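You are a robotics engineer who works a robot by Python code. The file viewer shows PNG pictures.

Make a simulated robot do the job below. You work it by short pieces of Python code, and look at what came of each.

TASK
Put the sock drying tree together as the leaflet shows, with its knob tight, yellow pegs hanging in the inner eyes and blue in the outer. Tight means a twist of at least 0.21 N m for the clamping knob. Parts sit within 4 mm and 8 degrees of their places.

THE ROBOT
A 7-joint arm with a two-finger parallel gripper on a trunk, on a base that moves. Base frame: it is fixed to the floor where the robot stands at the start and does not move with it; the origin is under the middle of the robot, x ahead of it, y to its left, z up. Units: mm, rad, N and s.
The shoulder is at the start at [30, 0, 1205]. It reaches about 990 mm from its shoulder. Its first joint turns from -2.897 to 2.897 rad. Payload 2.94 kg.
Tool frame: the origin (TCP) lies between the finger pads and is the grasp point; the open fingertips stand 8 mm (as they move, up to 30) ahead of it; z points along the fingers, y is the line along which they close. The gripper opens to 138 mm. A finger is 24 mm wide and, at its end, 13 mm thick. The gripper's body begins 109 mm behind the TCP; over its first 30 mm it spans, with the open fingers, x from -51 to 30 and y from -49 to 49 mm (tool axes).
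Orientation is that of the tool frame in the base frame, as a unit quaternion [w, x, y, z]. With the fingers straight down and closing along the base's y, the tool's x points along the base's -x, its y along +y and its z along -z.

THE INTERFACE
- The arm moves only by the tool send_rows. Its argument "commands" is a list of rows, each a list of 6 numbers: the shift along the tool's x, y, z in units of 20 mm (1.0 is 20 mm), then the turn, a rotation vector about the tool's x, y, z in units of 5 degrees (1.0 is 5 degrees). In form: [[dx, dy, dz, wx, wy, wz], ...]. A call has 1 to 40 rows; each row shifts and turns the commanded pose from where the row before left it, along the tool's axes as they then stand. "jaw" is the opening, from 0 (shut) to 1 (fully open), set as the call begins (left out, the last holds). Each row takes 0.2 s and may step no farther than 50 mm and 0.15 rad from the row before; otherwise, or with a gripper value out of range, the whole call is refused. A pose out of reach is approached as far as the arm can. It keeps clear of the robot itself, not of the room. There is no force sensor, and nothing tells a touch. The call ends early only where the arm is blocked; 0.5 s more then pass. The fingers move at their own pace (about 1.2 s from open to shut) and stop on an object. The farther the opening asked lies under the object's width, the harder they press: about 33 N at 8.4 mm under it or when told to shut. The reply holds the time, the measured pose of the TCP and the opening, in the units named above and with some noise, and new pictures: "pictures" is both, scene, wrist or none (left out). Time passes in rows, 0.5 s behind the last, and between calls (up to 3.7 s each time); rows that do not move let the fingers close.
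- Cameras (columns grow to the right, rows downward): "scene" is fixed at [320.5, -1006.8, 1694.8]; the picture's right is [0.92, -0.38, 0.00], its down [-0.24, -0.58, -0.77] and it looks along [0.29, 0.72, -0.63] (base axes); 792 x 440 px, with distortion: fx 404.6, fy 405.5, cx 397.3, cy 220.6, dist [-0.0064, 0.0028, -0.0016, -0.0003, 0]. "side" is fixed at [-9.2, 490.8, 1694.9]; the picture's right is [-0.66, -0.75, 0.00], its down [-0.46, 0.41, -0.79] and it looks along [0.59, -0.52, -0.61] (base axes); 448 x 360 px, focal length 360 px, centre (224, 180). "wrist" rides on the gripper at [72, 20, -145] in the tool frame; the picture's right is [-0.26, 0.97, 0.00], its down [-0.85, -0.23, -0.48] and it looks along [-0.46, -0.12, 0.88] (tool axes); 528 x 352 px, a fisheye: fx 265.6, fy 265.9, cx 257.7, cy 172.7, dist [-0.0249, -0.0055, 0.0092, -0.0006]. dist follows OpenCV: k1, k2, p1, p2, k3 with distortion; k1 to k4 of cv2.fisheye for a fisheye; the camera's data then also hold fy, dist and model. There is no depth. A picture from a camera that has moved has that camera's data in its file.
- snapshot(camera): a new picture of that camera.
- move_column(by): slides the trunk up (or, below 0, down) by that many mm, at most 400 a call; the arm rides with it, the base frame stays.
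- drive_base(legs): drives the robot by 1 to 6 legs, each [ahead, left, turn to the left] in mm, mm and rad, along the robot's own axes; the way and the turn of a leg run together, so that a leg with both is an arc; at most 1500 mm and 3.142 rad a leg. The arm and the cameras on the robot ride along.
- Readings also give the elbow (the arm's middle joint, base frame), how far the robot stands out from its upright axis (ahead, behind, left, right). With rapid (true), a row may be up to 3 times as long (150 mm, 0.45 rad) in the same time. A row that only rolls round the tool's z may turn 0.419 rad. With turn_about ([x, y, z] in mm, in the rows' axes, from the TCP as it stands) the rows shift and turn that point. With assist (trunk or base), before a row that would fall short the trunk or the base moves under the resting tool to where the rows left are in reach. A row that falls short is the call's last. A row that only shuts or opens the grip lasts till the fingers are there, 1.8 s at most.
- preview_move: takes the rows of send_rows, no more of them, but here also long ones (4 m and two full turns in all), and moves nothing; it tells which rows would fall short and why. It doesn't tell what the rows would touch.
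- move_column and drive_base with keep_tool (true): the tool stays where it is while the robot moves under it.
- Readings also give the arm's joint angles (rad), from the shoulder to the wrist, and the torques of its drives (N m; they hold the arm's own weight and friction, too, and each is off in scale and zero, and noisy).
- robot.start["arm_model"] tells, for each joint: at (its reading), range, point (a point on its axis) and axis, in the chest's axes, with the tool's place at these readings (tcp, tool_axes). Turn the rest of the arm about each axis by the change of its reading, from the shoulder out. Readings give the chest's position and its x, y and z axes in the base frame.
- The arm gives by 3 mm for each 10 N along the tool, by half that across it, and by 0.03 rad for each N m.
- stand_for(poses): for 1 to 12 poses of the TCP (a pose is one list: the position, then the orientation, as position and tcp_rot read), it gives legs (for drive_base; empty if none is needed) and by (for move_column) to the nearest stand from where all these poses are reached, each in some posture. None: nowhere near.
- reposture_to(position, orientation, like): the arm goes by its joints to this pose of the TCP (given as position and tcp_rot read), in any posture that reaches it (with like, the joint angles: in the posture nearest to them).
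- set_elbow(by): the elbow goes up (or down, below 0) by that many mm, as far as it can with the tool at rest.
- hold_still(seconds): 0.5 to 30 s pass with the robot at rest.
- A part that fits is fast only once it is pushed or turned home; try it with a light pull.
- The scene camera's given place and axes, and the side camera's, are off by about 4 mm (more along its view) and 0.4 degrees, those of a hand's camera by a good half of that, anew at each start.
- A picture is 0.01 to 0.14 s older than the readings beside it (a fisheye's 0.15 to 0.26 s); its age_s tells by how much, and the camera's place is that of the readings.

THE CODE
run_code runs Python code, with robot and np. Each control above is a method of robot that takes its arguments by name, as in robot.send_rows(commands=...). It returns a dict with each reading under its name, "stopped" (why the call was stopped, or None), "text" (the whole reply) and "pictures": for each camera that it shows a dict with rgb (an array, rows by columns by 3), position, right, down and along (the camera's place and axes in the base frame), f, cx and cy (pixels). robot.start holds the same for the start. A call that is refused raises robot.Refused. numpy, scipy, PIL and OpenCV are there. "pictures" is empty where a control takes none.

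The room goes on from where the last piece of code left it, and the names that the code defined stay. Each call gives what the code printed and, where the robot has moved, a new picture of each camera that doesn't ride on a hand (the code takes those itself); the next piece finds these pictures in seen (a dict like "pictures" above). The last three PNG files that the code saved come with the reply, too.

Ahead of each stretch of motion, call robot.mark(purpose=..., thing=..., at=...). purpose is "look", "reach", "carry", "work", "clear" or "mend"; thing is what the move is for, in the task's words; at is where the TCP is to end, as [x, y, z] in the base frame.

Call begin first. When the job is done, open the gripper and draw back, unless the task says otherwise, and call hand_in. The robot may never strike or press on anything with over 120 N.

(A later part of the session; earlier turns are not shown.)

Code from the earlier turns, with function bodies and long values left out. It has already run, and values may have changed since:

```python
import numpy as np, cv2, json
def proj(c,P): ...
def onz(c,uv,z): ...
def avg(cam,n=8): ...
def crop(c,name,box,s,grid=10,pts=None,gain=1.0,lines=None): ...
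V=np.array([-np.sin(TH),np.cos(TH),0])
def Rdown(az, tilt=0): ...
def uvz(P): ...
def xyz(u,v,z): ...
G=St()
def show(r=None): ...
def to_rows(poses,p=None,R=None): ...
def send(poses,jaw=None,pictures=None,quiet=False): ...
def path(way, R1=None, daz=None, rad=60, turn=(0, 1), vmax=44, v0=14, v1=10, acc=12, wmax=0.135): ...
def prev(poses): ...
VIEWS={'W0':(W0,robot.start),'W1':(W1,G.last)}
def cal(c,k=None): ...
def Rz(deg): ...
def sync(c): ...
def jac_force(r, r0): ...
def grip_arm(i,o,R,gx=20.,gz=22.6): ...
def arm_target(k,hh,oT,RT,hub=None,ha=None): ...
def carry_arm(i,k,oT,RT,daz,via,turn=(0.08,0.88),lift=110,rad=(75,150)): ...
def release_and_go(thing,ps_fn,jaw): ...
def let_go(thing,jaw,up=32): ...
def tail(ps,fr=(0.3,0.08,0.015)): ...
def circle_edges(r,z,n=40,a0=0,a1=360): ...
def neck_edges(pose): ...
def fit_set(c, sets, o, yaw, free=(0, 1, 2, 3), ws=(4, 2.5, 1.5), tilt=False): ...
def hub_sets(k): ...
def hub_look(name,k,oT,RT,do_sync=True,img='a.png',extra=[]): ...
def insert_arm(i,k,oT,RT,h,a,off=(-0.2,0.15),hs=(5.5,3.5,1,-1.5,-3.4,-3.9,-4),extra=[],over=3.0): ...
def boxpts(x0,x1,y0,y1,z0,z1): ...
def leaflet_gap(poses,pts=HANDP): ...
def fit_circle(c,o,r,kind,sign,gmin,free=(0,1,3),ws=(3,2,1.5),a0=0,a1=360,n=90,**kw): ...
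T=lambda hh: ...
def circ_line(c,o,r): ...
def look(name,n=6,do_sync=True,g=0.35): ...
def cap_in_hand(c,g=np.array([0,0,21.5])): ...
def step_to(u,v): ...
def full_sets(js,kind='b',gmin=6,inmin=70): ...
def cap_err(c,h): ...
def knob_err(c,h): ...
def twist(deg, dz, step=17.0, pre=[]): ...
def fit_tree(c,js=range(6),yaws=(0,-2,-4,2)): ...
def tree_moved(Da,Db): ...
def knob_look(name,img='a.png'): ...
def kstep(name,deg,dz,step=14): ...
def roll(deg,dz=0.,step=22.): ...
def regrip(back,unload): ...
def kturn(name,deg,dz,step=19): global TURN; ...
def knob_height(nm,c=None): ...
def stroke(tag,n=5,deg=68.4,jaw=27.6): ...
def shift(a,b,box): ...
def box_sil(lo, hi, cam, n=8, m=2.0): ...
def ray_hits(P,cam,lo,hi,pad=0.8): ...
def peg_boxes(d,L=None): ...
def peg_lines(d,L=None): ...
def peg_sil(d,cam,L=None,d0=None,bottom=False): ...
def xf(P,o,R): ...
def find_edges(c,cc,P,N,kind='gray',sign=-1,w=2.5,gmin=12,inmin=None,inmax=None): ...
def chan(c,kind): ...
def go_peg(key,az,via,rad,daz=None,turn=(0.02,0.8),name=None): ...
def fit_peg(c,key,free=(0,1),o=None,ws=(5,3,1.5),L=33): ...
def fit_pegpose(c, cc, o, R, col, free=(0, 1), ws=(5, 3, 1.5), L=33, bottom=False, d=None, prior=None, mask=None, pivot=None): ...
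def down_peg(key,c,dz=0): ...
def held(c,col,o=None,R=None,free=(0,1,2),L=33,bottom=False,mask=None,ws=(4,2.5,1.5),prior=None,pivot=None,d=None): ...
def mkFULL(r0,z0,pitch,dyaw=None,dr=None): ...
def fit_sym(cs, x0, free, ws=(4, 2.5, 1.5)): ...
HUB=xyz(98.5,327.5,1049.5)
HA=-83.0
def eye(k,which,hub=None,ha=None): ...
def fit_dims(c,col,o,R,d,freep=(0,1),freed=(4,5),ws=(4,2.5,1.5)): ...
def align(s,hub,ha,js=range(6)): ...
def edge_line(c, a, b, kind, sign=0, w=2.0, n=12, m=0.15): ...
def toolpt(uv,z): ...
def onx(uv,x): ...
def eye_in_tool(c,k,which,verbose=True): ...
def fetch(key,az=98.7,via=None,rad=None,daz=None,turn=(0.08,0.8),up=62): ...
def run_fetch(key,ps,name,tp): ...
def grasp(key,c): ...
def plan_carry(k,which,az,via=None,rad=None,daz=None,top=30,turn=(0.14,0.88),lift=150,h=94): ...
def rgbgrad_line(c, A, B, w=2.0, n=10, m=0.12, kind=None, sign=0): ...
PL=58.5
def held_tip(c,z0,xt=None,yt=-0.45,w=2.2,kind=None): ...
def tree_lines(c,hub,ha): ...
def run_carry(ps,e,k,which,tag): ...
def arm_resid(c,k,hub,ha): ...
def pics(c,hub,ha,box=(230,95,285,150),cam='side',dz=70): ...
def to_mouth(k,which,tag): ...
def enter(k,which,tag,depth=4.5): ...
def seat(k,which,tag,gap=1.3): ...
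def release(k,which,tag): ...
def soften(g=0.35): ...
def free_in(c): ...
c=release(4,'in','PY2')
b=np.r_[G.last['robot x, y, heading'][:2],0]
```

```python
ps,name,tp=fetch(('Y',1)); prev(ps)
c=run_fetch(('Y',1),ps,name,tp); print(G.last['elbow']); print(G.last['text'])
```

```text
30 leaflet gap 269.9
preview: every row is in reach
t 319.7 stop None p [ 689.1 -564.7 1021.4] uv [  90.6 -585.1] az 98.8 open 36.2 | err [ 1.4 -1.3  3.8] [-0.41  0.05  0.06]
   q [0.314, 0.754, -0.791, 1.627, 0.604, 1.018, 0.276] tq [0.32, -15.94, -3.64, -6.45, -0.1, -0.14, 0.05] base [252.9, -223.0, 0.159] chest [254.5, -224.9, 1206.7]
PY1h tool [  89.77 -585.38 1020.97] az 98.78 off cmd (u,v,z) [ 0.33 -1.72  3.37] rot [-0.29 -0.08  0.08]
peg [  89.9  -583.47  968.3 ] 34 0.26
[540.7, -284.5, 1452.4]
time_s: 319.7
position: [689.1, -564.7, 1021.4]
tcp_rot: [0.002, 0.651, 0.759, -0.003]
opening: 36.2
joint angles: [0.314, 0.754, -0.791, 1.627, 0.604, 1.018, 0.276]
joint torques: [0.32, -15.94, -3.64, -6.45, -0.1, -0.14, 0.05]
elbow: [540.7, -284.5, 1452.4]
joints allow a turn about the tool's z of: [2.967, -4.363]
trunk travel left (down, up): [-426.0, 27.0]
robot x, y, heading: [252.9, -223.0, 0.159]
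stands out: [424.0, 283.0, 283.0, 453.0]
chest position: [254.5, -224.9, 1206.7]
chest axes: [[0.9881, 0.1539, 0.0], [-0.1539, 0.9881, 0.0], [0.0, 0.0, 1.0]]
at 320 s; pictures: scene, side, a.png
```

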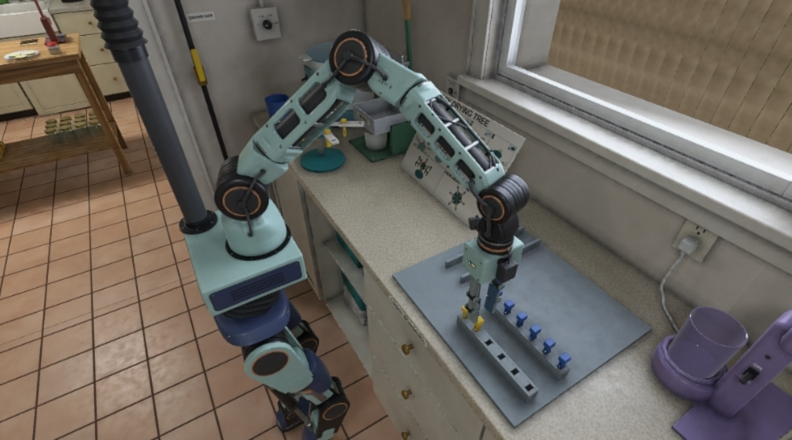

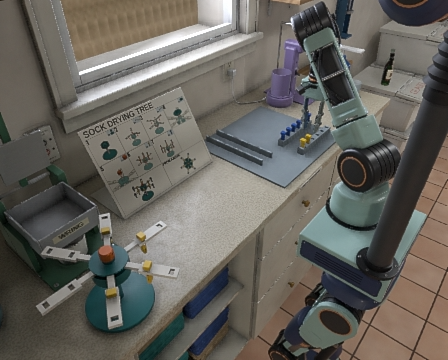

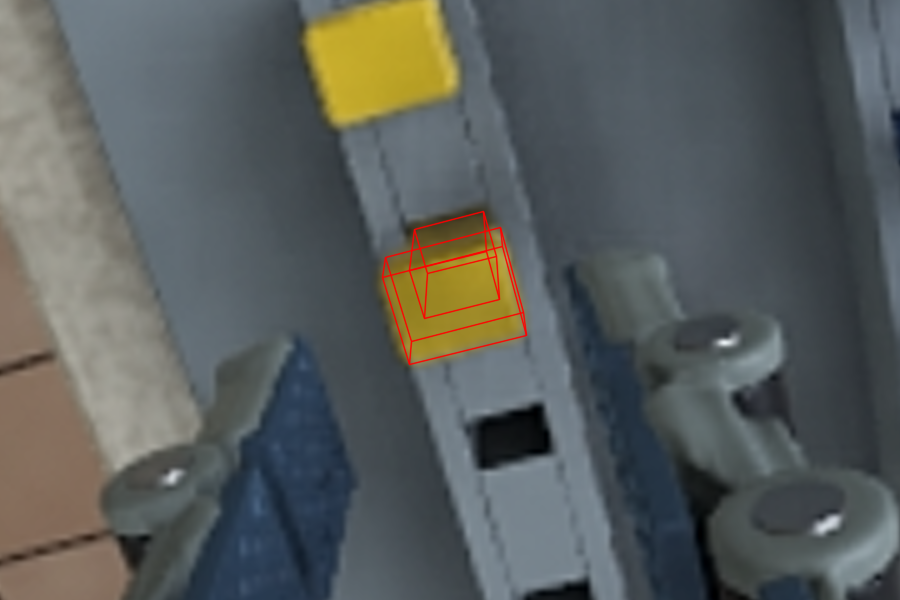

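```python
c=grasp(('Y',1),c)
e=eye(3,'in'); robot.mark(purpose='carry',thing=G.thing,at=(e+[0,0,32]).tolist())
ps=path([G.cp+[0,0,150],G.cp+[0,0,158]+V*130],Rdown(118),rad=[68],turn=(0.4,1.0),v0=6,acc=8,v1=12); prev(ps); send(ps)
step_to(-288,-50); show()
```

```text
peg [  89.9  -583.47  968.3 ] 34 0.26
t 321.0 stop None p [ 688.3 -561.2  989.8] uv [  90.4 -581.6] az 98.8 open 36.2 | err [ 0.1  1.9 -0.1] [-0.41  0.05  0.06]
   q [0.332, 0.796, -0.754, 1.649, 0.635, 0.955, 0.258] tq [0.38, -16.28, -3.66, -6.09, -0.07, -0.16, -0.03] base [252.9, -223.0, 0.159] chest [254.5, -224.9, 1206.7]
PY1d tool [  90.61 -582.14  990.07] az 98.86 off cmd (u,v,z) [0.61 1.33 0.17] rot [-0.35  0.1   0.16]
head in tool [ 0.43 -1.32 21.63] 37 0.24 z [21.8 21.5 21.6]
trim [ 0.   -0.55  0.  ]
t 322.2 stop None p [ 688.2 -562.7  990.2] uv [  90. -583.] az 98.8 open 19.8 | err [0.5 0.5 0.3] [-0.41  0.05  0.06]
   q [0.332, 0.794, -0.754, 1.651, 0.635, 0.953, 0.257] tq [0.12, -15.95, -3.92, -6.51, -0.11, -0.04, 0.02] base [252.9, -223.0, 0.159] chest [254.5, -224.9, 1206.7]
PY1g tool [  90.37 -581.45  989.4 ] az 98.76 off cmd (u,v,z) [ 0.92  2.02 -0.5 ] rot [-0.3   0.02  0.06]
z0 21.57 [21.1 21.9]
preview: every row is in reach
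t 324.7 stop None p [ 667.8 -434.3 1146.7] uv [  89.3 -453. ] az 118.0 open 19.8 | err [-0.2  0.4 -1.2] [-0.16 -0.04 -0.01]
   q [-0.08, 0.318, -0.89, 1.829, 0.272, 1.119, 0.33] tq [0.41, -9.56, -1.49, -8.14, -0.01, 0.05, -0.04] base [252.9, -223.0, 0.159] chest [254.6, -225.0, 1206.7]
base at [-288.4  -50.8    0. ] turn [-0.09 -0.12  0.15]
t 326.7 stop None p [ 646.5 -305.4 1147.2] uv [  87.7 -322.4] az 117.6 open 19.8 | err [-0.6 -0.5 -0.2] [-0.01 -0.02  0.03]
   q [-0.079, 0.319, -0.89, 1.827, 0.272, 1.121, 0.33] tq [0.03, -9.63, -1.36, -8.36, -0.23, -0.04, 0.04] base [233.6, -93.8, 0.149] chest [236.1, -92.9, 1205.7]
at 327 s; pictures: scene, side, a.png
```

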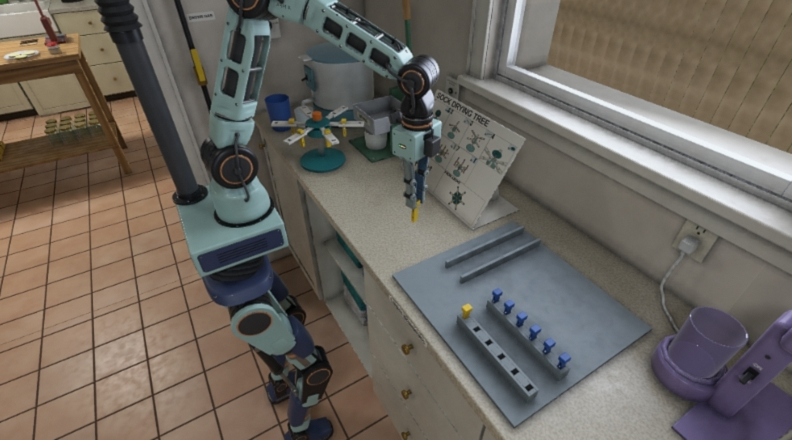

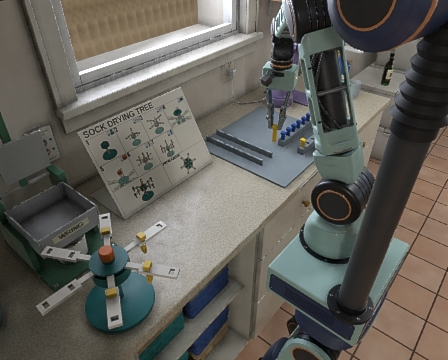

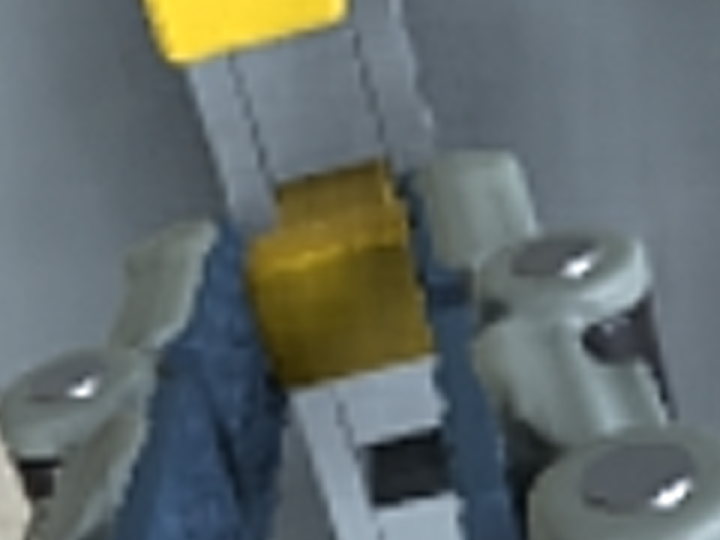

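```python
c2=cal(VIEWS['PY2s'][0]); 
pts=np.array([(427,110),(426,135),(432,165),(445,190),(440,75),(460,55)],float); P=onz(c2,pts,905); Q=uvz(P); print(Q.round(0))
A=np.c_[2*Q[:,:2],np.ones(len(Q))]; s_=np.linalg.lstsq(A,(Q[:,:2]**2).sum(1),rcond=None)[0]; cen=s_[:2]; rad=np.sqrt(s_[2]+cen@cen); print(cen,rad)
s=avg('scene',4); sd=avg('side',4)
Ls=[proj(s,np.array([xyz(cen[0]+r_*np.cos(a),cen[1]+r_*np.sin(a),z) for a in np.linspace(0,6.3,40)])) for z,r_ in ((905,rad),(1100,rad),(1200,rad))]
crop(s,'a.png',(250,10,470,190),5,grid=20,gain=1.4,lines=Ls)
crop(sd,'b.png',(0,90,200,350),4,grid=20,gain=1.4)
```

```text
[[247. 567. 905.]
 [285. 540. 905.]
 [352. 519. 905.]
 [437. 518. 905.]
 [215. 628. 905.]
 [217. 692. 905.]]
[375.25636631 673.18143063] 162.62558421644846
at 327 s; pictures: a.png, b.png
```

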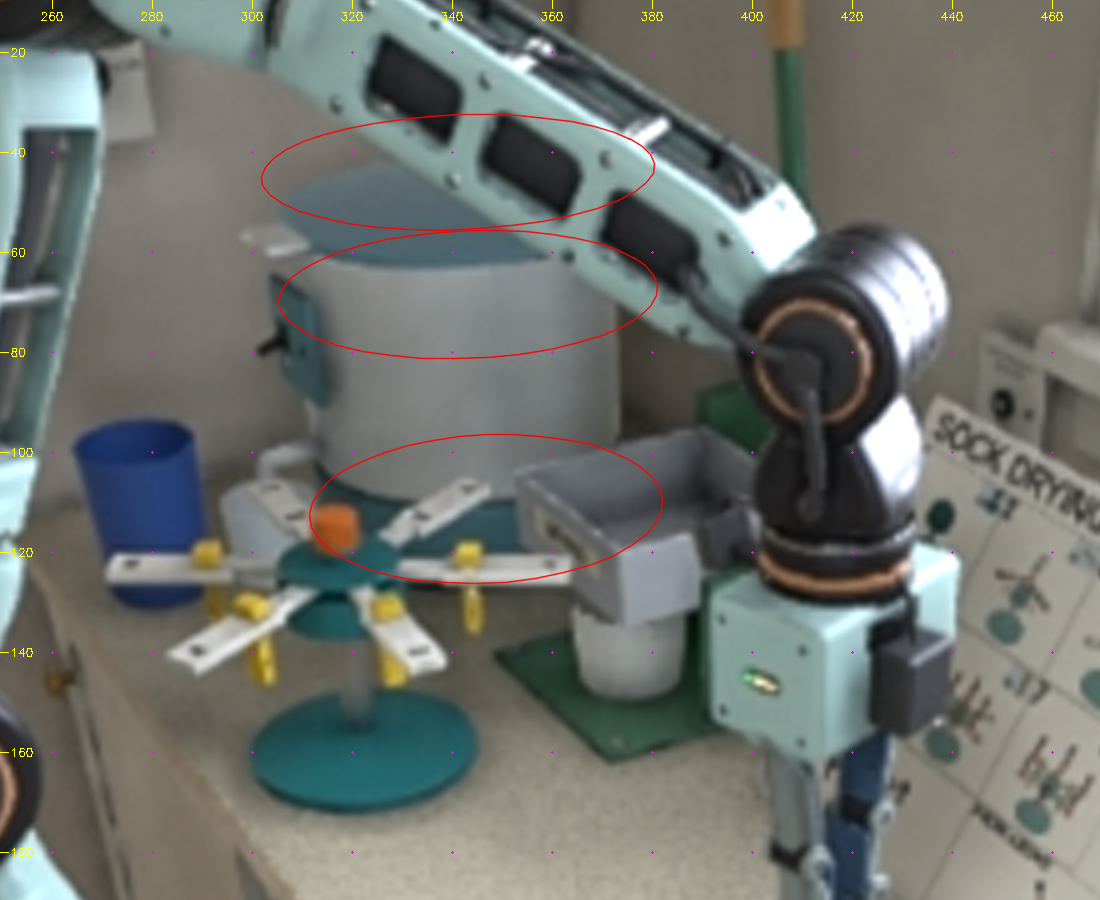

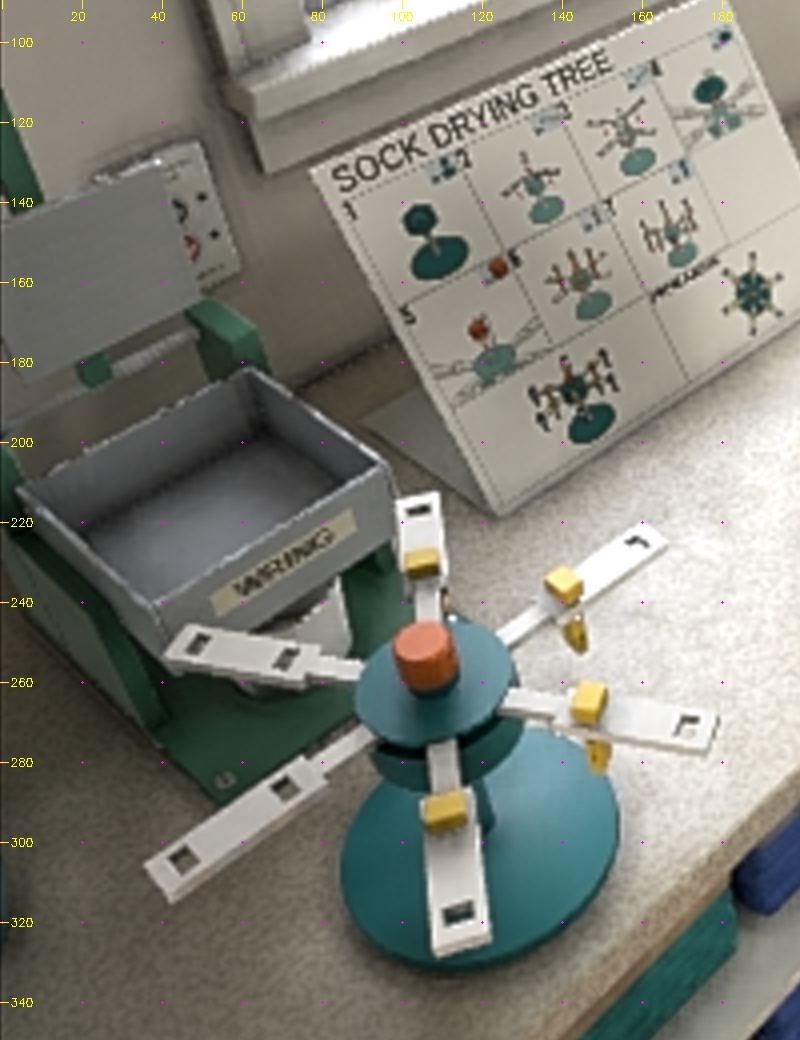

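```python
def plan_from_air(k,which,az,via=None,rad=None,daz=None,top=30,turn=(0.0,0.88),h=94,v0=14,rl=28):
    e=eye(k,which); hov=e+[0,0,h]; az=az+((HA+60*k-az+90)%180-90); tR=Rdown(az)
    ps=tail(path((via or [])+[hov+[0,0,top],hov],tR,daz=daz,rad=(rad or [])+[rl],turn=turn,v0=v0,acc=8))
    print(len(ps),'leaflet gap',leaflet_gap(ps),'az',az); prev(ps); return ps,e
def tip_clear(ps,tipz=82):
    # least distance of the peg's tip from the knob, the cap and the pegs that hang
    D=np.array([p for p,R in ps]); D=np.vstack([np.linspace(a,b,20) for a,b in zip(np.vstack([G.cp,D[:-1]]),D)])-[0,0,tipz]
    def cyl(cn,r,z): 
        dr=np.maximum(np.hypot(*(D[:,:2]-cn[:2]).T)-r,0); dz=np.maximum(D[:,2]-z,0); return np.hypot(dr,dz).min()
    return dict(knob=round(cyl(HUB,16+8,1097),1),cap=round(cyl(HUB,55+8,1072),1),pegs=round(min(cyl(eye(k,w),13+8,1068) for k,w in G.placed),1))
G.placed=[(0,'in'),(5,'in'),(1,'in'),(4,'in')]
ps,e=plan_from_air(3,'in',277,via=[xyz(97,250,1201)],rad=[60],top=50,daz=160,rl=40); print(tip_clear(ps)); print([uvz(p).round(0).tolist() for p,R in ps[-12:]])
```

```text
29 leaflet gap 276.9 az 277.0
preview: every row is in reach
{'knob': np.float64(21.9), 'cap': np.float64(29.8), 'pegs': np.float64(47.2)}
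[[96.0, 200.0, 1196.0], [97.0, 233.0, 1199.0], [98.0, 269.0, 1200.0], [98.0, 309.0, 1201.0], [100.0, 352.0, 1201.0], [100.0, 390.0, 1200.0], [101.0, 414.0, 1186.0], [101.0, 420.0, 1165.0], [101.0, 420.0, 1155.0], [101.0, 420.0, 1152.0], [101.0, 420.0, 1151.0], [101.0, 420.0, 1151.0]]
at 327 s; pictures: scene, side
```

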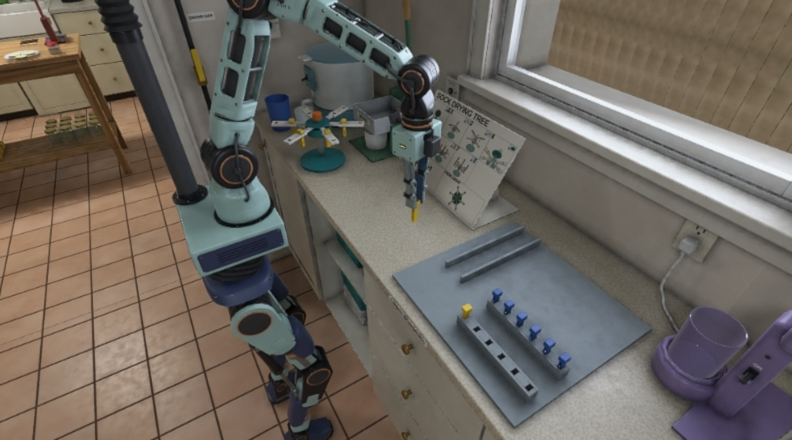

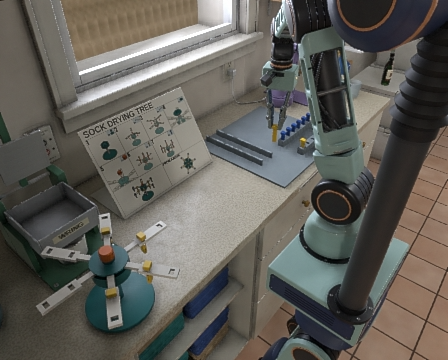

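```python
c=run_carry(ps,e,3,'in','PY1'); print(G.last['elbow'])
```

```text
t 332.6 stop None p [ 547.9  430.2 1149. ] uv [101.5 419.7] az -82.9 open 19.8 | err [ 0.4 -0.6 -1.8] [0.07 0.25 0.06]
   q [-0.969, 0.644, -0.077, 1.175, 0.052, 1.326, -0.653] tq [-0.02, -19.03, 0.14, -8.37, -0.22, -0.16, 0.06] base [233.5, -93.5, 0.149] chest [235.9, -92.6, 1205.8]
PY1s tool [ 102.1   421.79 1150.07] az -82.89 off cmd (u,v,z) [ 0.85  1.47 -0.73] rot [0.02 0.3  0.11]
tree [  99.69  327.91 1048.46] -82.89 [0, 80, 138, 97, 117, 0] 0.20 | arm [-0.06  0.07] 96 | eye in tool [ 1.21 -0.6  94.31] yaw -0.00
head x -0.10 (0.15) tip x 0.34 (0.13) left -8.28 (0.31) right 5.72 (0.16) g [72, 55, 31, 51]
to go [ 0.87  0.77 14.23]
[375.7, 130.5, 1474.1]
at 333 s; pictures: scene, side, a.png, b.png
```

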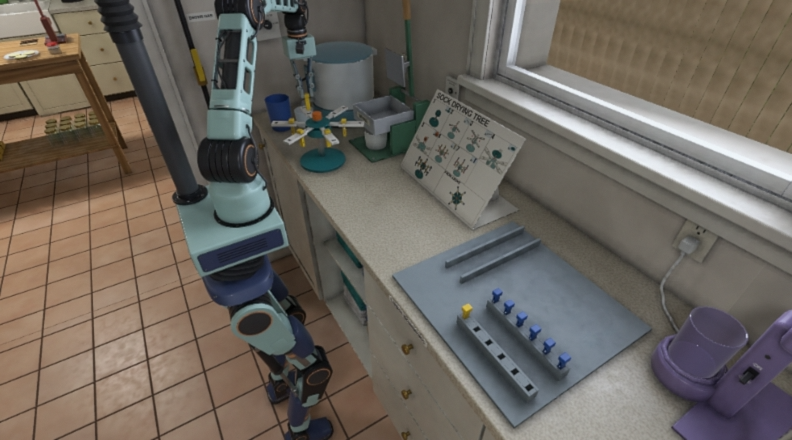

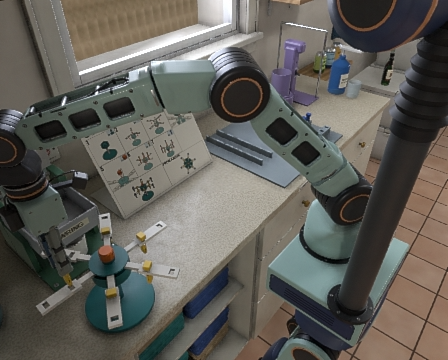

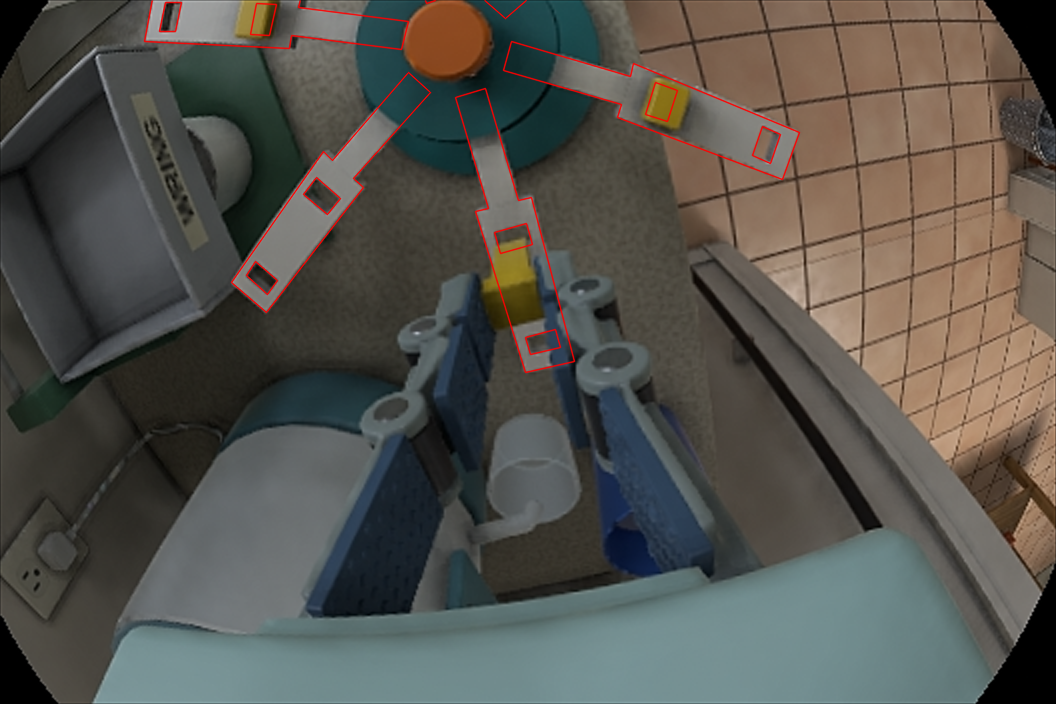

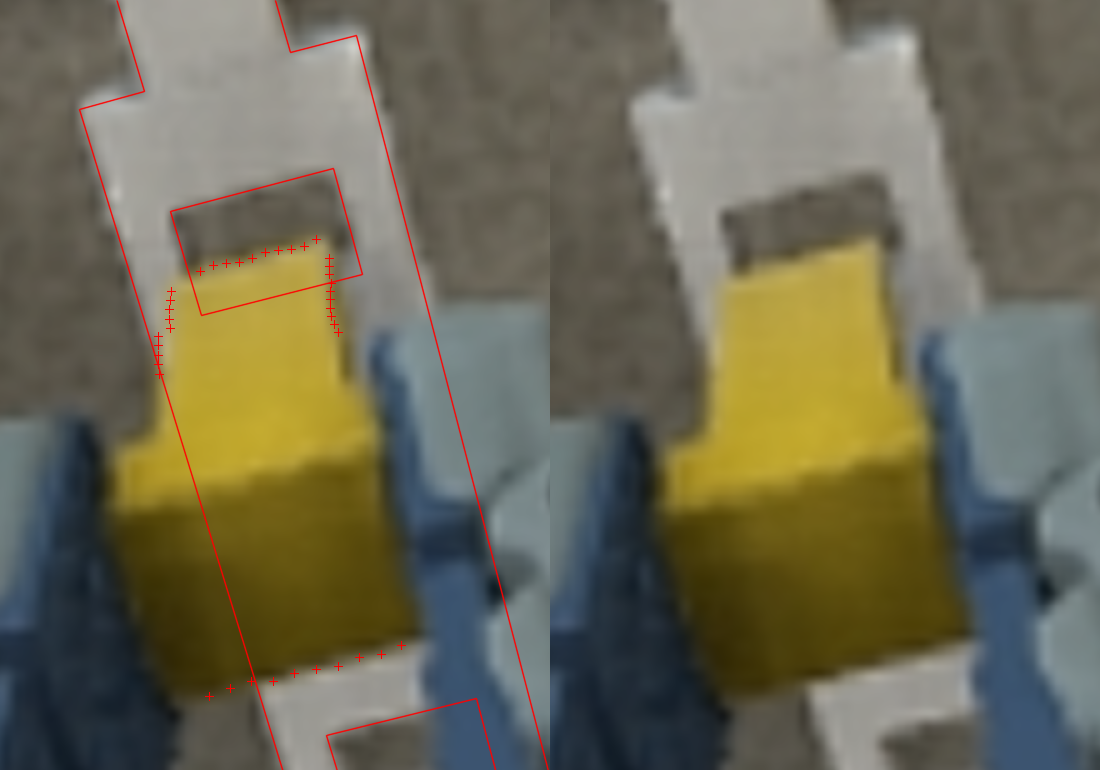

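```python
G.tip=np.array([0.2,-0.85,G.z0+PL]); G.xh=0.0
soften(); G.Et[2]-=0.3
c=to_mouth(3,'in','PY1'); show()
```

```text
PY1m tool [  99.87  420.58 1138.3 ] az -82.84 off cmd (u,v,z) [-2.04 -0.57 -0.84] rot [-0.24 -0.1   0.12]
tree [  98.76  327.09 1048.28] -82.84 [0, 86, 138, 103, 114, 0] 0.21 | arm [-0.4   0.15] 99 | eye in tool [ 0.68 -1.29 82.72] yaw 0.00
to go [ 0.48 -0.44  2.65]
t 333.5 stop None p [ 546.2  429.2 1139.9] uv [ 99.7 418.9] az -83.0 open 19.8 | err [-1.8 -2.5  0.8] [-0.16 -0.28 -0.07]
   q [-0.974, 0.648, -0.077, 1.199, 0.044, 1.299, -0.648] tq [-0.01, -18.2, -0.07, -8.85, -0.22, 0.03, 0.03] base [233.5, -93.5, 0.149] chest [235.9, -92.4, 1205.8]
at 333 s; pictures: scene, side, a.png
```

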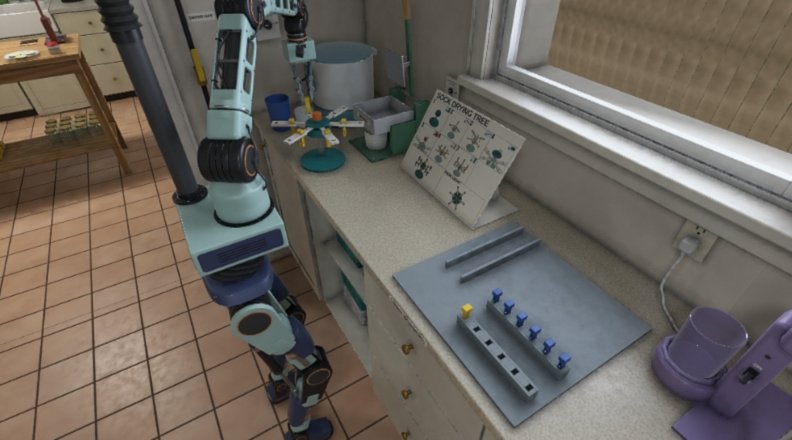

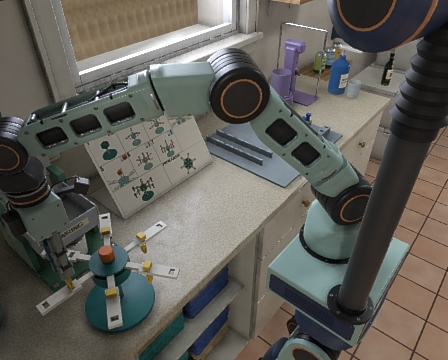

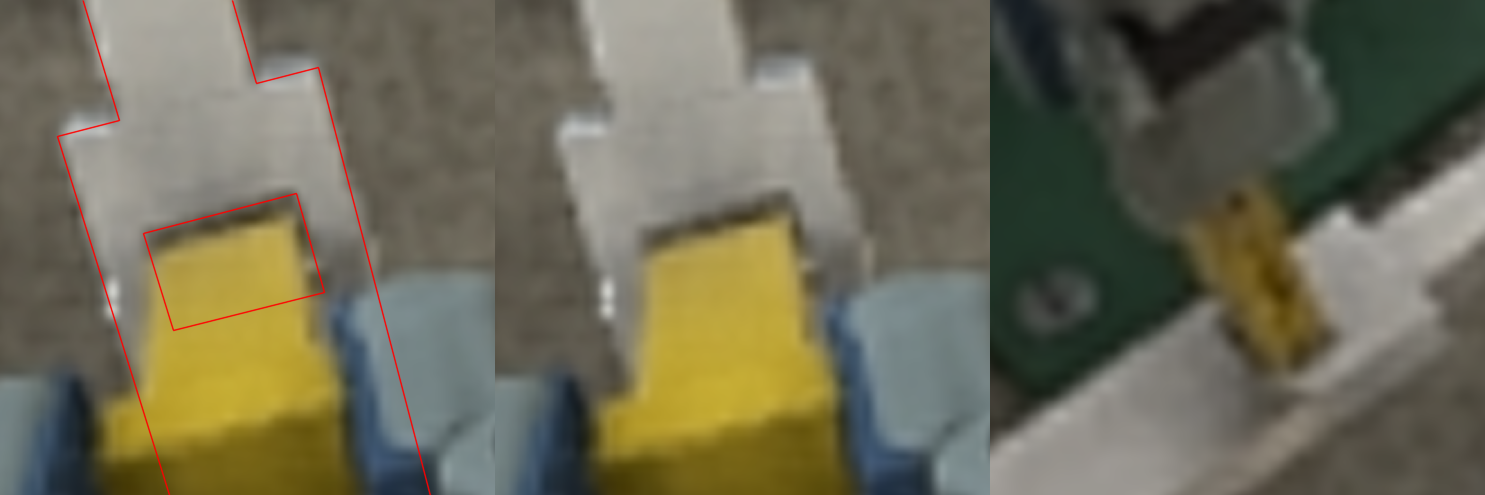

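```python
G.Et[0]-=0.3; G.Et[1]+=0.12
c=enter(3,'in','PY1')
if free_in(c): c=seat(3,'in','PY1',gap=2.0)
else: print('check')
```

```text
PY1n tool [ 100.96  421.39 1131.1 ] az -82.95 off cmd (u,v,z) [-1.15  0.24 -0.88] rot [-0.17 -0.18  0.01]
tree [  99.05  328.14 1047.4 ] -82.96 [0, 79, 139, 95, 118, 0] 0.22 | arm [ 0.03 -0.11] 95 | eye in tool [ 0.14 -0.84 76.41] yaw -0.01
F [-0.2  1.1 -0.2] to go [-0.06  0.01 -3.67] head shift (array([-0.02,  0.05], dtype=float32), 0.998)
[ 0.1  -0.24 42.83]
PY1p tool [ 100.3   420.37 1088.02] az -82.88 off cmd (u,v,z) [-1.97 -0.68 -1.13] rot [-0.26 -0.3   0.09]
tree [  98.53  326.99 1047.35] -82.91 [0, 65, 139, 83, 113, 0] 0.23 | arm [ 0.15 -0.15] 79 | eye in tool [ 0.22 -0.9  33.37] yaw -0.03
F [0.3 1.  0.4] gap 1.79 by height 1.14 head shift (array([nan, nan]), 0)
at 336 s; pictures: scene, side, a.png
```

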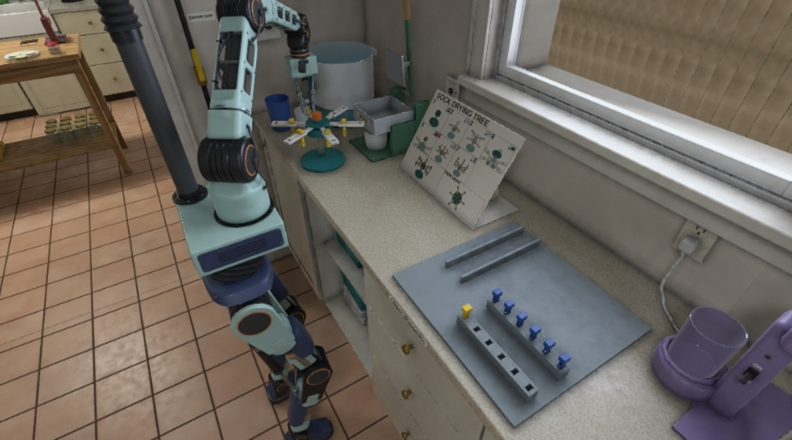

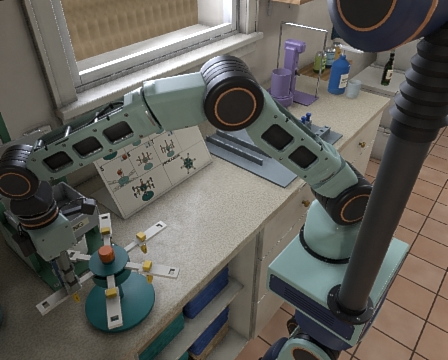

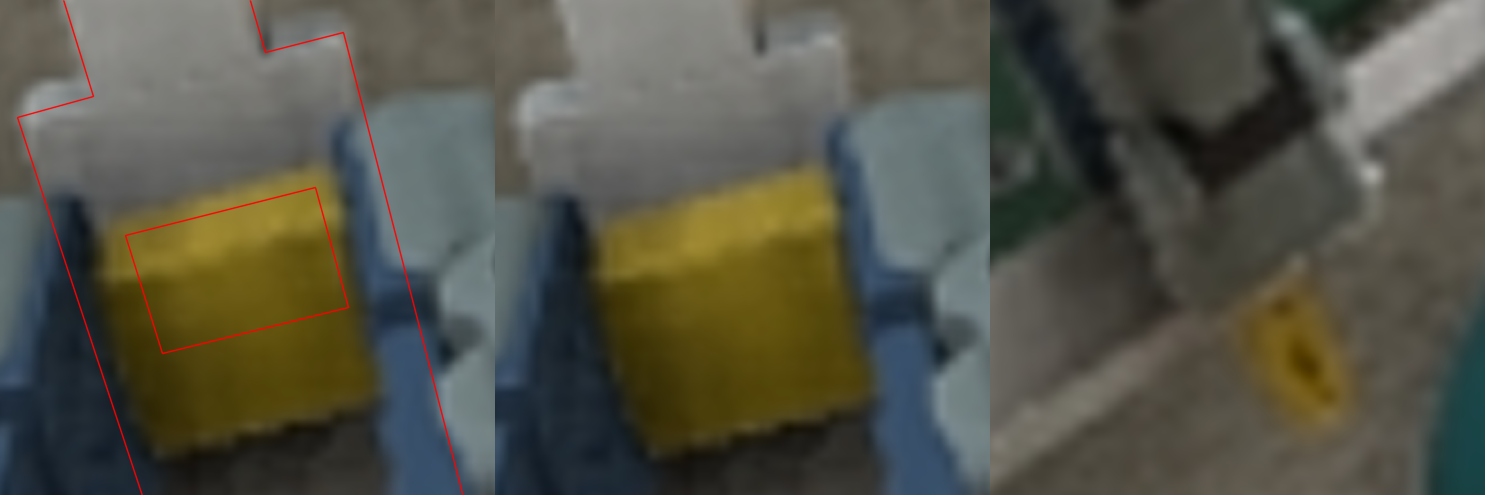

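```python
c=release(3,'in','PY1'); G.placed.append((3,'in'))
ps,name,tp=fetch(('Y',0),up=74,via=[xyz(97,270,1162)],rad=[60],daz=-178,turn=(0.06,0.85)); prev(ps); print(tip_clear(ps,30))
c=run_fetch(('Y',0),ps,name,tp); print(G.last['elbow'])
```

```text
PY1r tool [ 100.28  420.3  1088.03] az -82.87 off cmd (u,v,z) [-1.99 -0.75 -1.12] rot [-0.25 -0.3   0.09]
tree [  98.51  326.92 1048.46] -82.91 [0, 65, 138, 98, 113, 0] 0.22 | arm [ 0.1  -0.14] 95 | eye in tool [ 0.29 -0.92 32.28] yaw -0.04
opening 35.9
34 leaflet gap 250.4
preview: every row is in reach
{'knob': np.float64(34.6), 'cap': np.float64(29.8), 'pegs': np.float64(0.0)}
t 343.7 stop None p [ 681.3 -524.9 1020.2] uv [  88.9 -544.6] az 98.8 open 35.9 | err [-0.3 -1.2  2.6] [-0.17  0.15  0.06]
   q [0.524, 0.934, -0.773, 1.283, 0.649, 1.176, 0.23] tq [-0.04, -19.37, -4.0, -6.61, -0.06, -0.18, -0.03] base [233.5, -93.5, 0.149] chest [235.9, -92.6, 1205.4]
PY0h tool [  89.49 -544.56 1019.27] az 98.70 off cmd (u,v,z) [ 0.05 -1.05  1.67] rot [-0.06  0.01  0.  ]
peg [  89.48 -542.01  968.3 ] 36 0.19
[540.4, -222.1, 1401.8]
at 344 s; pictures: scene, side, b.png, a.png
```

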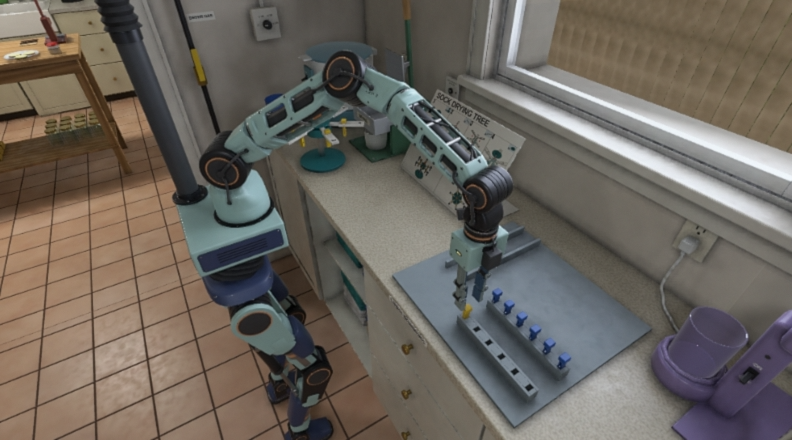

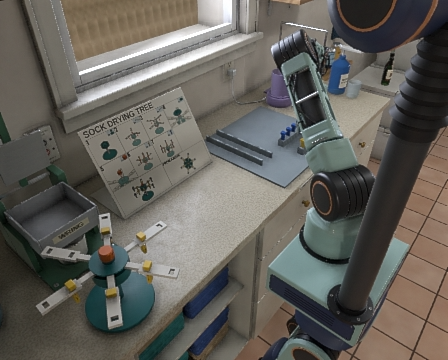

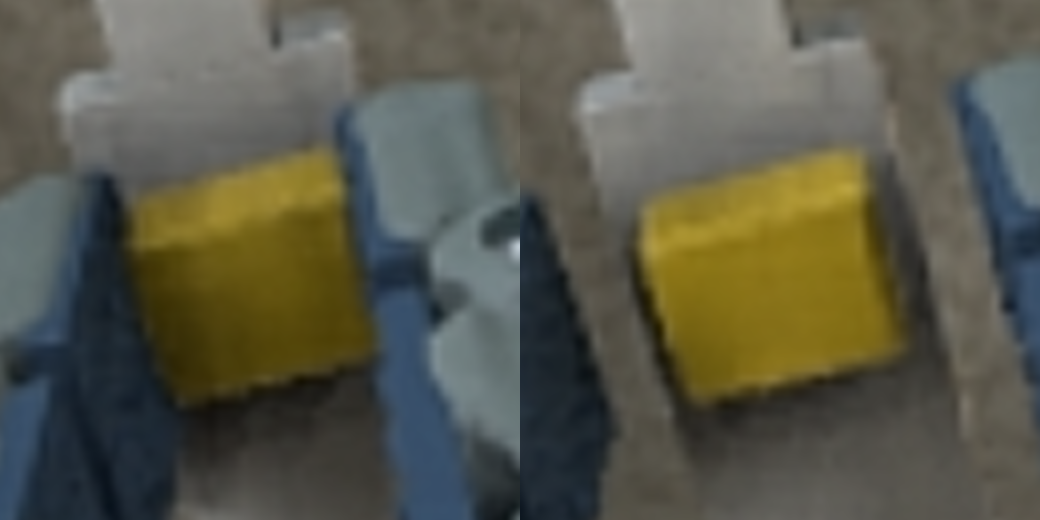

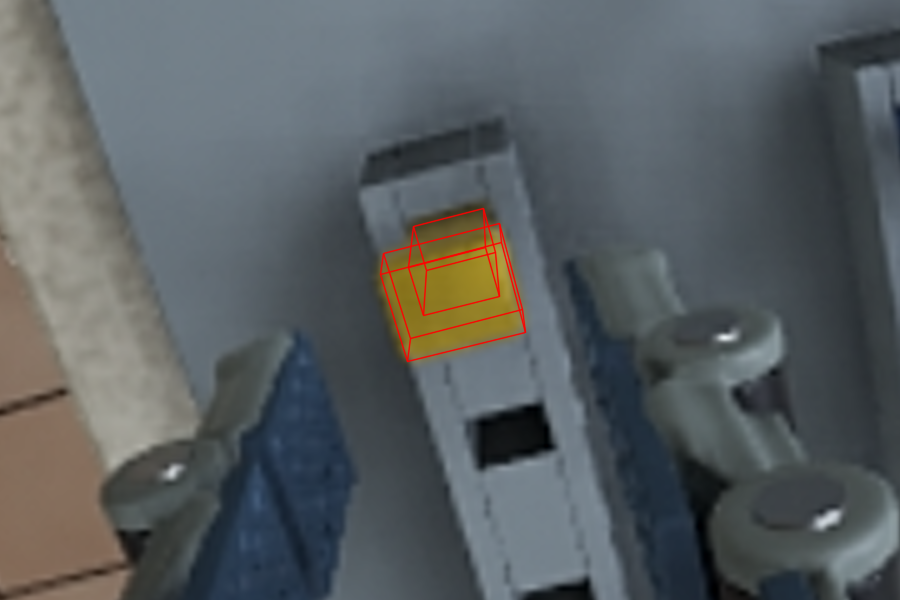

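```python
c=grasp(('Y',0),c)
ps,e=plan_carry(2,'in',217); tcl=tip_clear(ps); print(tcl); assert min(tcl.values())>15
c=run_carry(ps,e,2,'in','PY0'); print(G.last['elbow'])
```

```text
peg [  89.48 -542.01  968.3 ] 36 0.19
t 345.0 stop None p [ 681.7 -523.6  989.6] uv [  89.5 -543.4] az 98.8 open 35.9 | err [ 0.2 -1.4 -0.3] [-0.17  0.15  0.06]
   q [0.525, 0.965, -0.749, 1.314, 0.668, 1.115, 0.218] tq [0.46, -19.21, -3.97, -6.38, -0.07, -0.14, 0.01] base [233.5, -93.5, 0.149] chest [235.9, -92.6, 1205.4]
PY0d tool [  89.09 -541.28  989.5 ] az 98.77 off cmd (u,v,z) [-0.48  0.73 -0.4 ] rot [-0.14  0.16  0.07]
head in tool [-1.21 -0.52 21.37] 37 0.26 z [21.2 21.3 21.6]
trim [-0.85  0.    0.  ]
t 346.2 stop None p [ 681.8 -523.8  989.2] uv [  89.6 -543.6] az 98.8 open 20.0 | err [ 0.1 -0.7 -0.7] [-0.17  0.15  0.06]
   q [0.529, 0.967, -0.749, 1.312, 0.668, 1.117, 0.218] tq [0.26, -19.55, -4.01, -6.6, -0.14, -0.08, 0.0] base [233.5, -93.5, 0.149] chest [236.0, -92.6, 1205.4]
PY0g tool [  88.72 -541.92  989.7 ] az 98.68 off cmd (u,v,z) [-0.85  0.94 -0.2 ] rot [-0.14  0.15 -0.02]
z0 21.28 [21.4 20.9]
31 leaflet gap 238.1 az 217.0
preview: every row is in reach
{'knob': np.float64(53.0), 'cap': np.float64(28.1), 'pegs': np.float64(25.8)}
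t 352.5 stop None p [ 633.7  395.  1149.6] uv [181.  371.9] az -142.8 open 20.0 | err [ 0.7  0.5 -1.2] [-0.   0.   0.2]
   q [-0.89, 0.707, -0.218, 1.077, 0.145, 1.372, 0.19] tq [0.46, -19.18, -0.41, -8.53, -0.14, -0.1, 0.0] base [233.5, -93.5, 0.149] chest [236.0, -92.5, 1205.8]
PY0s tool [ 179.64  372.35 1148.47] az -142.74 off cmd (u,v,z) [-0.63  0.82 -2.33] rot [0.03 0.2  0.26]
tree [  97.58  326.77 1045.75] -82.97 [86, 115, 104, 121, 0, 0] 0.27 | arm [-0.03  0.14] 103 | eye in tool [ 0.79 -1.28 95.43] yaw -0.23
head x -1.45 (0.23) tip x -1.19 (0.14) left -7.65 (0.79) right 7.17 (0.58) g [90, 43, 32, 23]
to go [ 1.98 -0.53 15.64]
[402.0, 130.7, 1457.3]
at 353 s; pictures: scene, side, a.png, b.png
```

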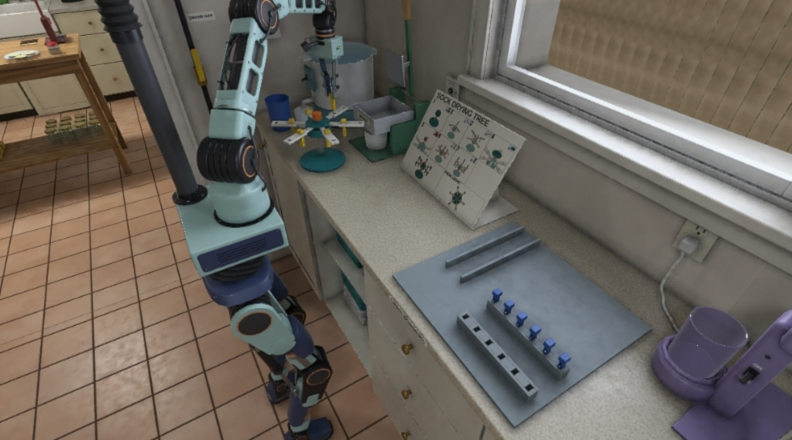

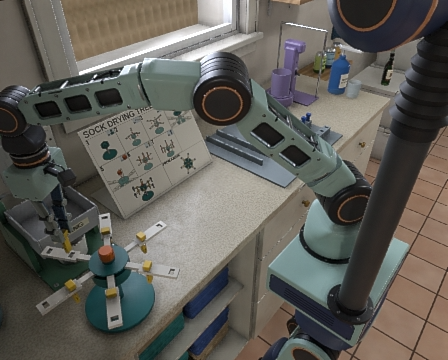

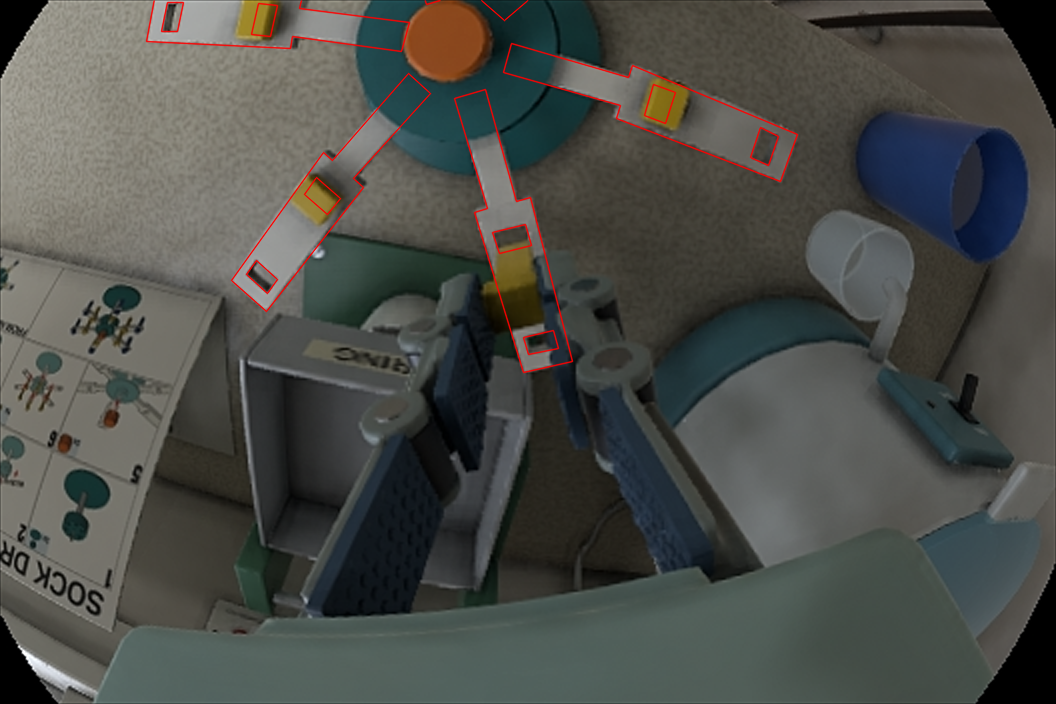

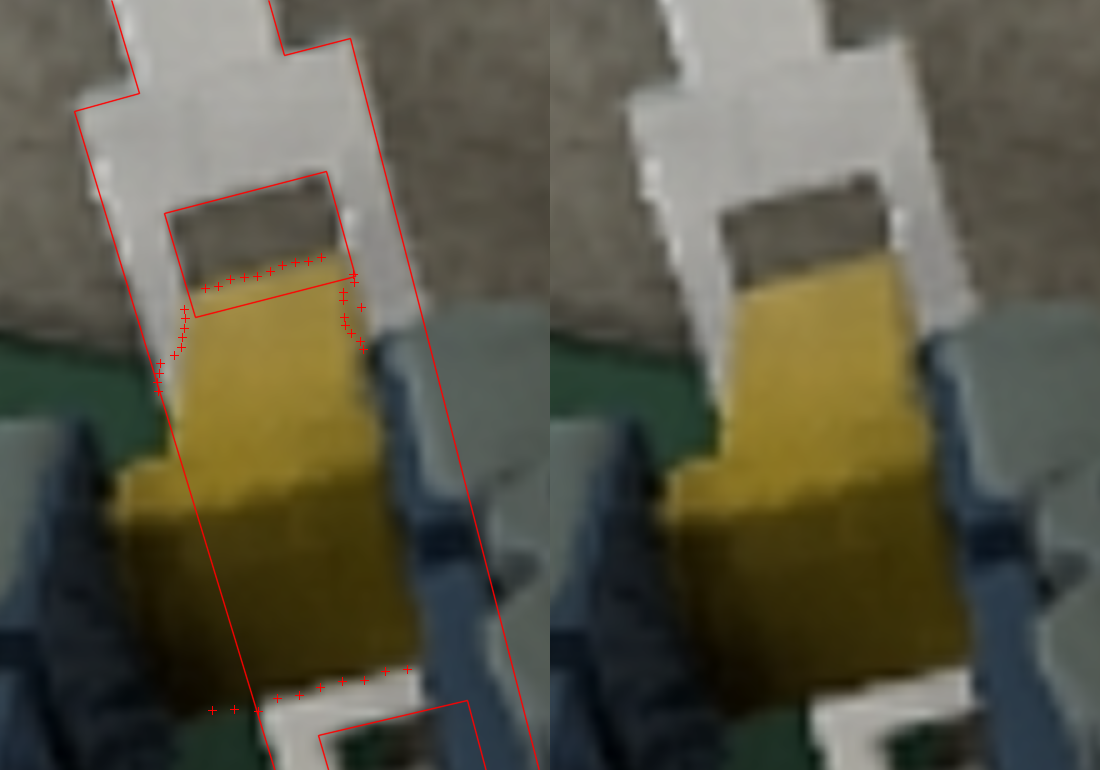

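```python
G.tip=np.array([-1.25,-0.5,G.z0+PL]); G.xh=-1.35
G.Et[0]+=0.25; G.Et[2]-=1.0; soften()
c=to_mouth(2,'in','PY0'); show()
```

```text
PY0m tool [ 179.45  370.5  1138.25] az -143.27 off cmd (u,v,z) [ 1.31 -0.52  1.42] rot [-0.06  0.11 -0.21]
tree [  98.08  326.49 1046.86] -83.21 [89, 112, 95, 116, 0, 0] 0.24 | arm [-0.06  0.1 ] 96 | eye in tool [-0.56 -0.51 84.09] yaw 0.07
to go [ 0.69 -0.01  4.31]
t 353.3 stop None p [ 631.7  393.6 1138.3] uv [178.8 370.8] az -143.4 open 20.0 | err [ 0.7 -0.1  1.5] [-0.05  0.04 -0.32]
   q [-0.892, 0.709, -0.218, 1.107, 0.147, 1.344, 0.197] tq [0.32, -19.69, -0.64, -8.44, -0.13, -0.09, -0.02] base [233.6, -93.5, 0.149] chest [236.0, -92.5, 1205.8]
at 353 s; pictures: scene, side, a.png
```

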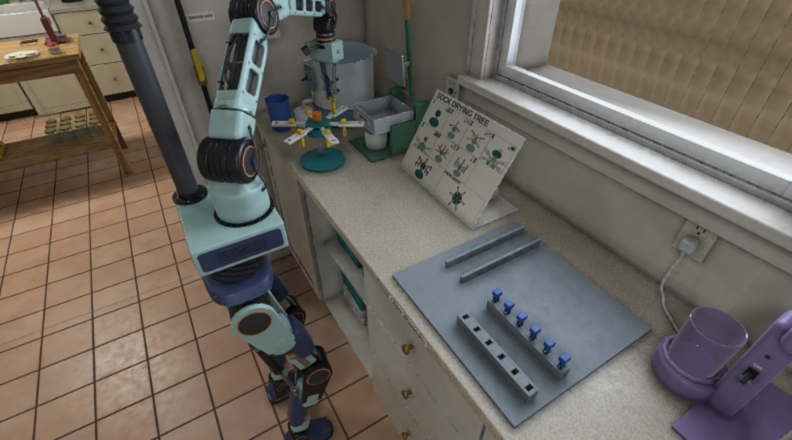

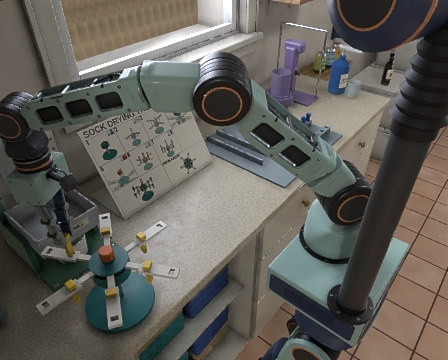

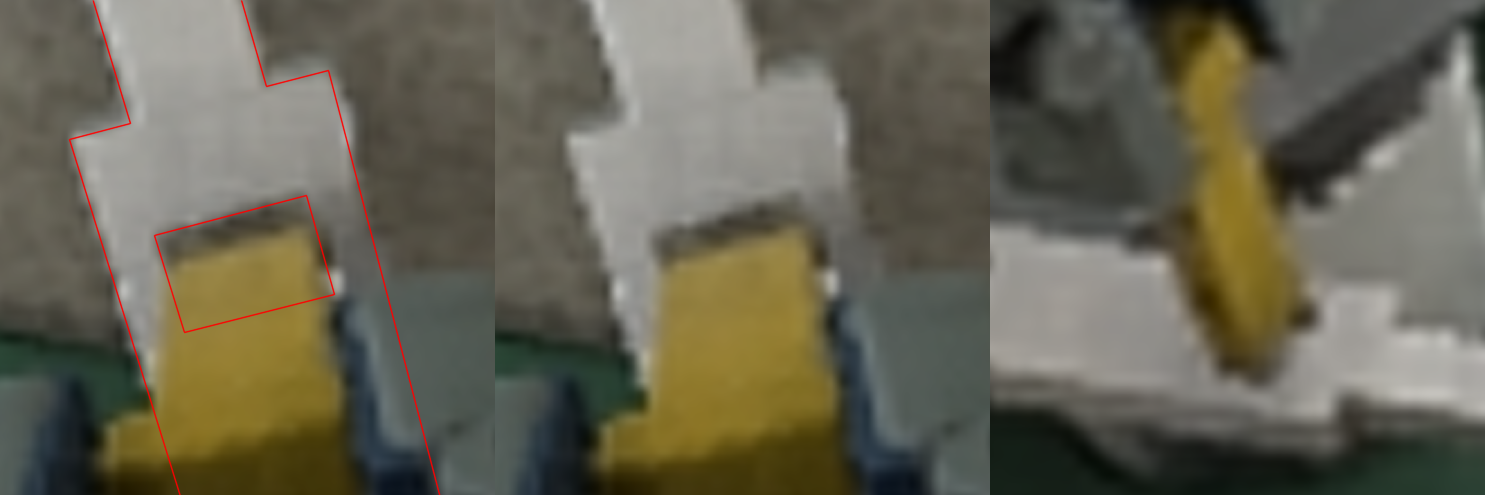

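```python
G.Et[2]-=0.5
c=enter(2,'in','PY0')
if free_in(c): c=seat(2,'in','PY0',gap=2.0)
else: print('check')
```

```text
PY0n tool [ 178.93  371.   1130.61] az -143.36 off cmd (u,v,z) [1.19 0.19 2.09] rot [-0.01  0.09 -0.29]
tree [  98.32  327.13 1048.5 ] -83.09 [88, 119, 91, 117, 0, 0] 0.25 | arm [-0.02  0.12] 92 | eye in tool [-1.24 -0.56 74.8 ] yaw 0.27
F [-0.2 -0.7  1.5] to go [ 0.01 -0.06 -4.98] head shift (array([-0.27,  0.13], dtype=float32), 0.979)
[ 0.08 -0.04 41.52]
PY0p tool [ 180.05  371.18 1087.69] az -143.35 off cmd (u,v,z) [2.41 0.44 0.69] rot [-0.04  0.09 -0.28]
tree [  99.14  327.48 1047.94] -83.06 [62, 117, 83, 116, 0, 0] 0.25 | arm [0.05 0.1 ] 85 | eye in tool [-1.05 -0.17 32.45] yaw 0.28
F [-0.2 -0.1  0.8] gap 1.17 by height 1.01 head shift (array([ 0.03, -0.02], dtype=float32), 0.993)
at 356 s; pictures: scene, side, a.png
```

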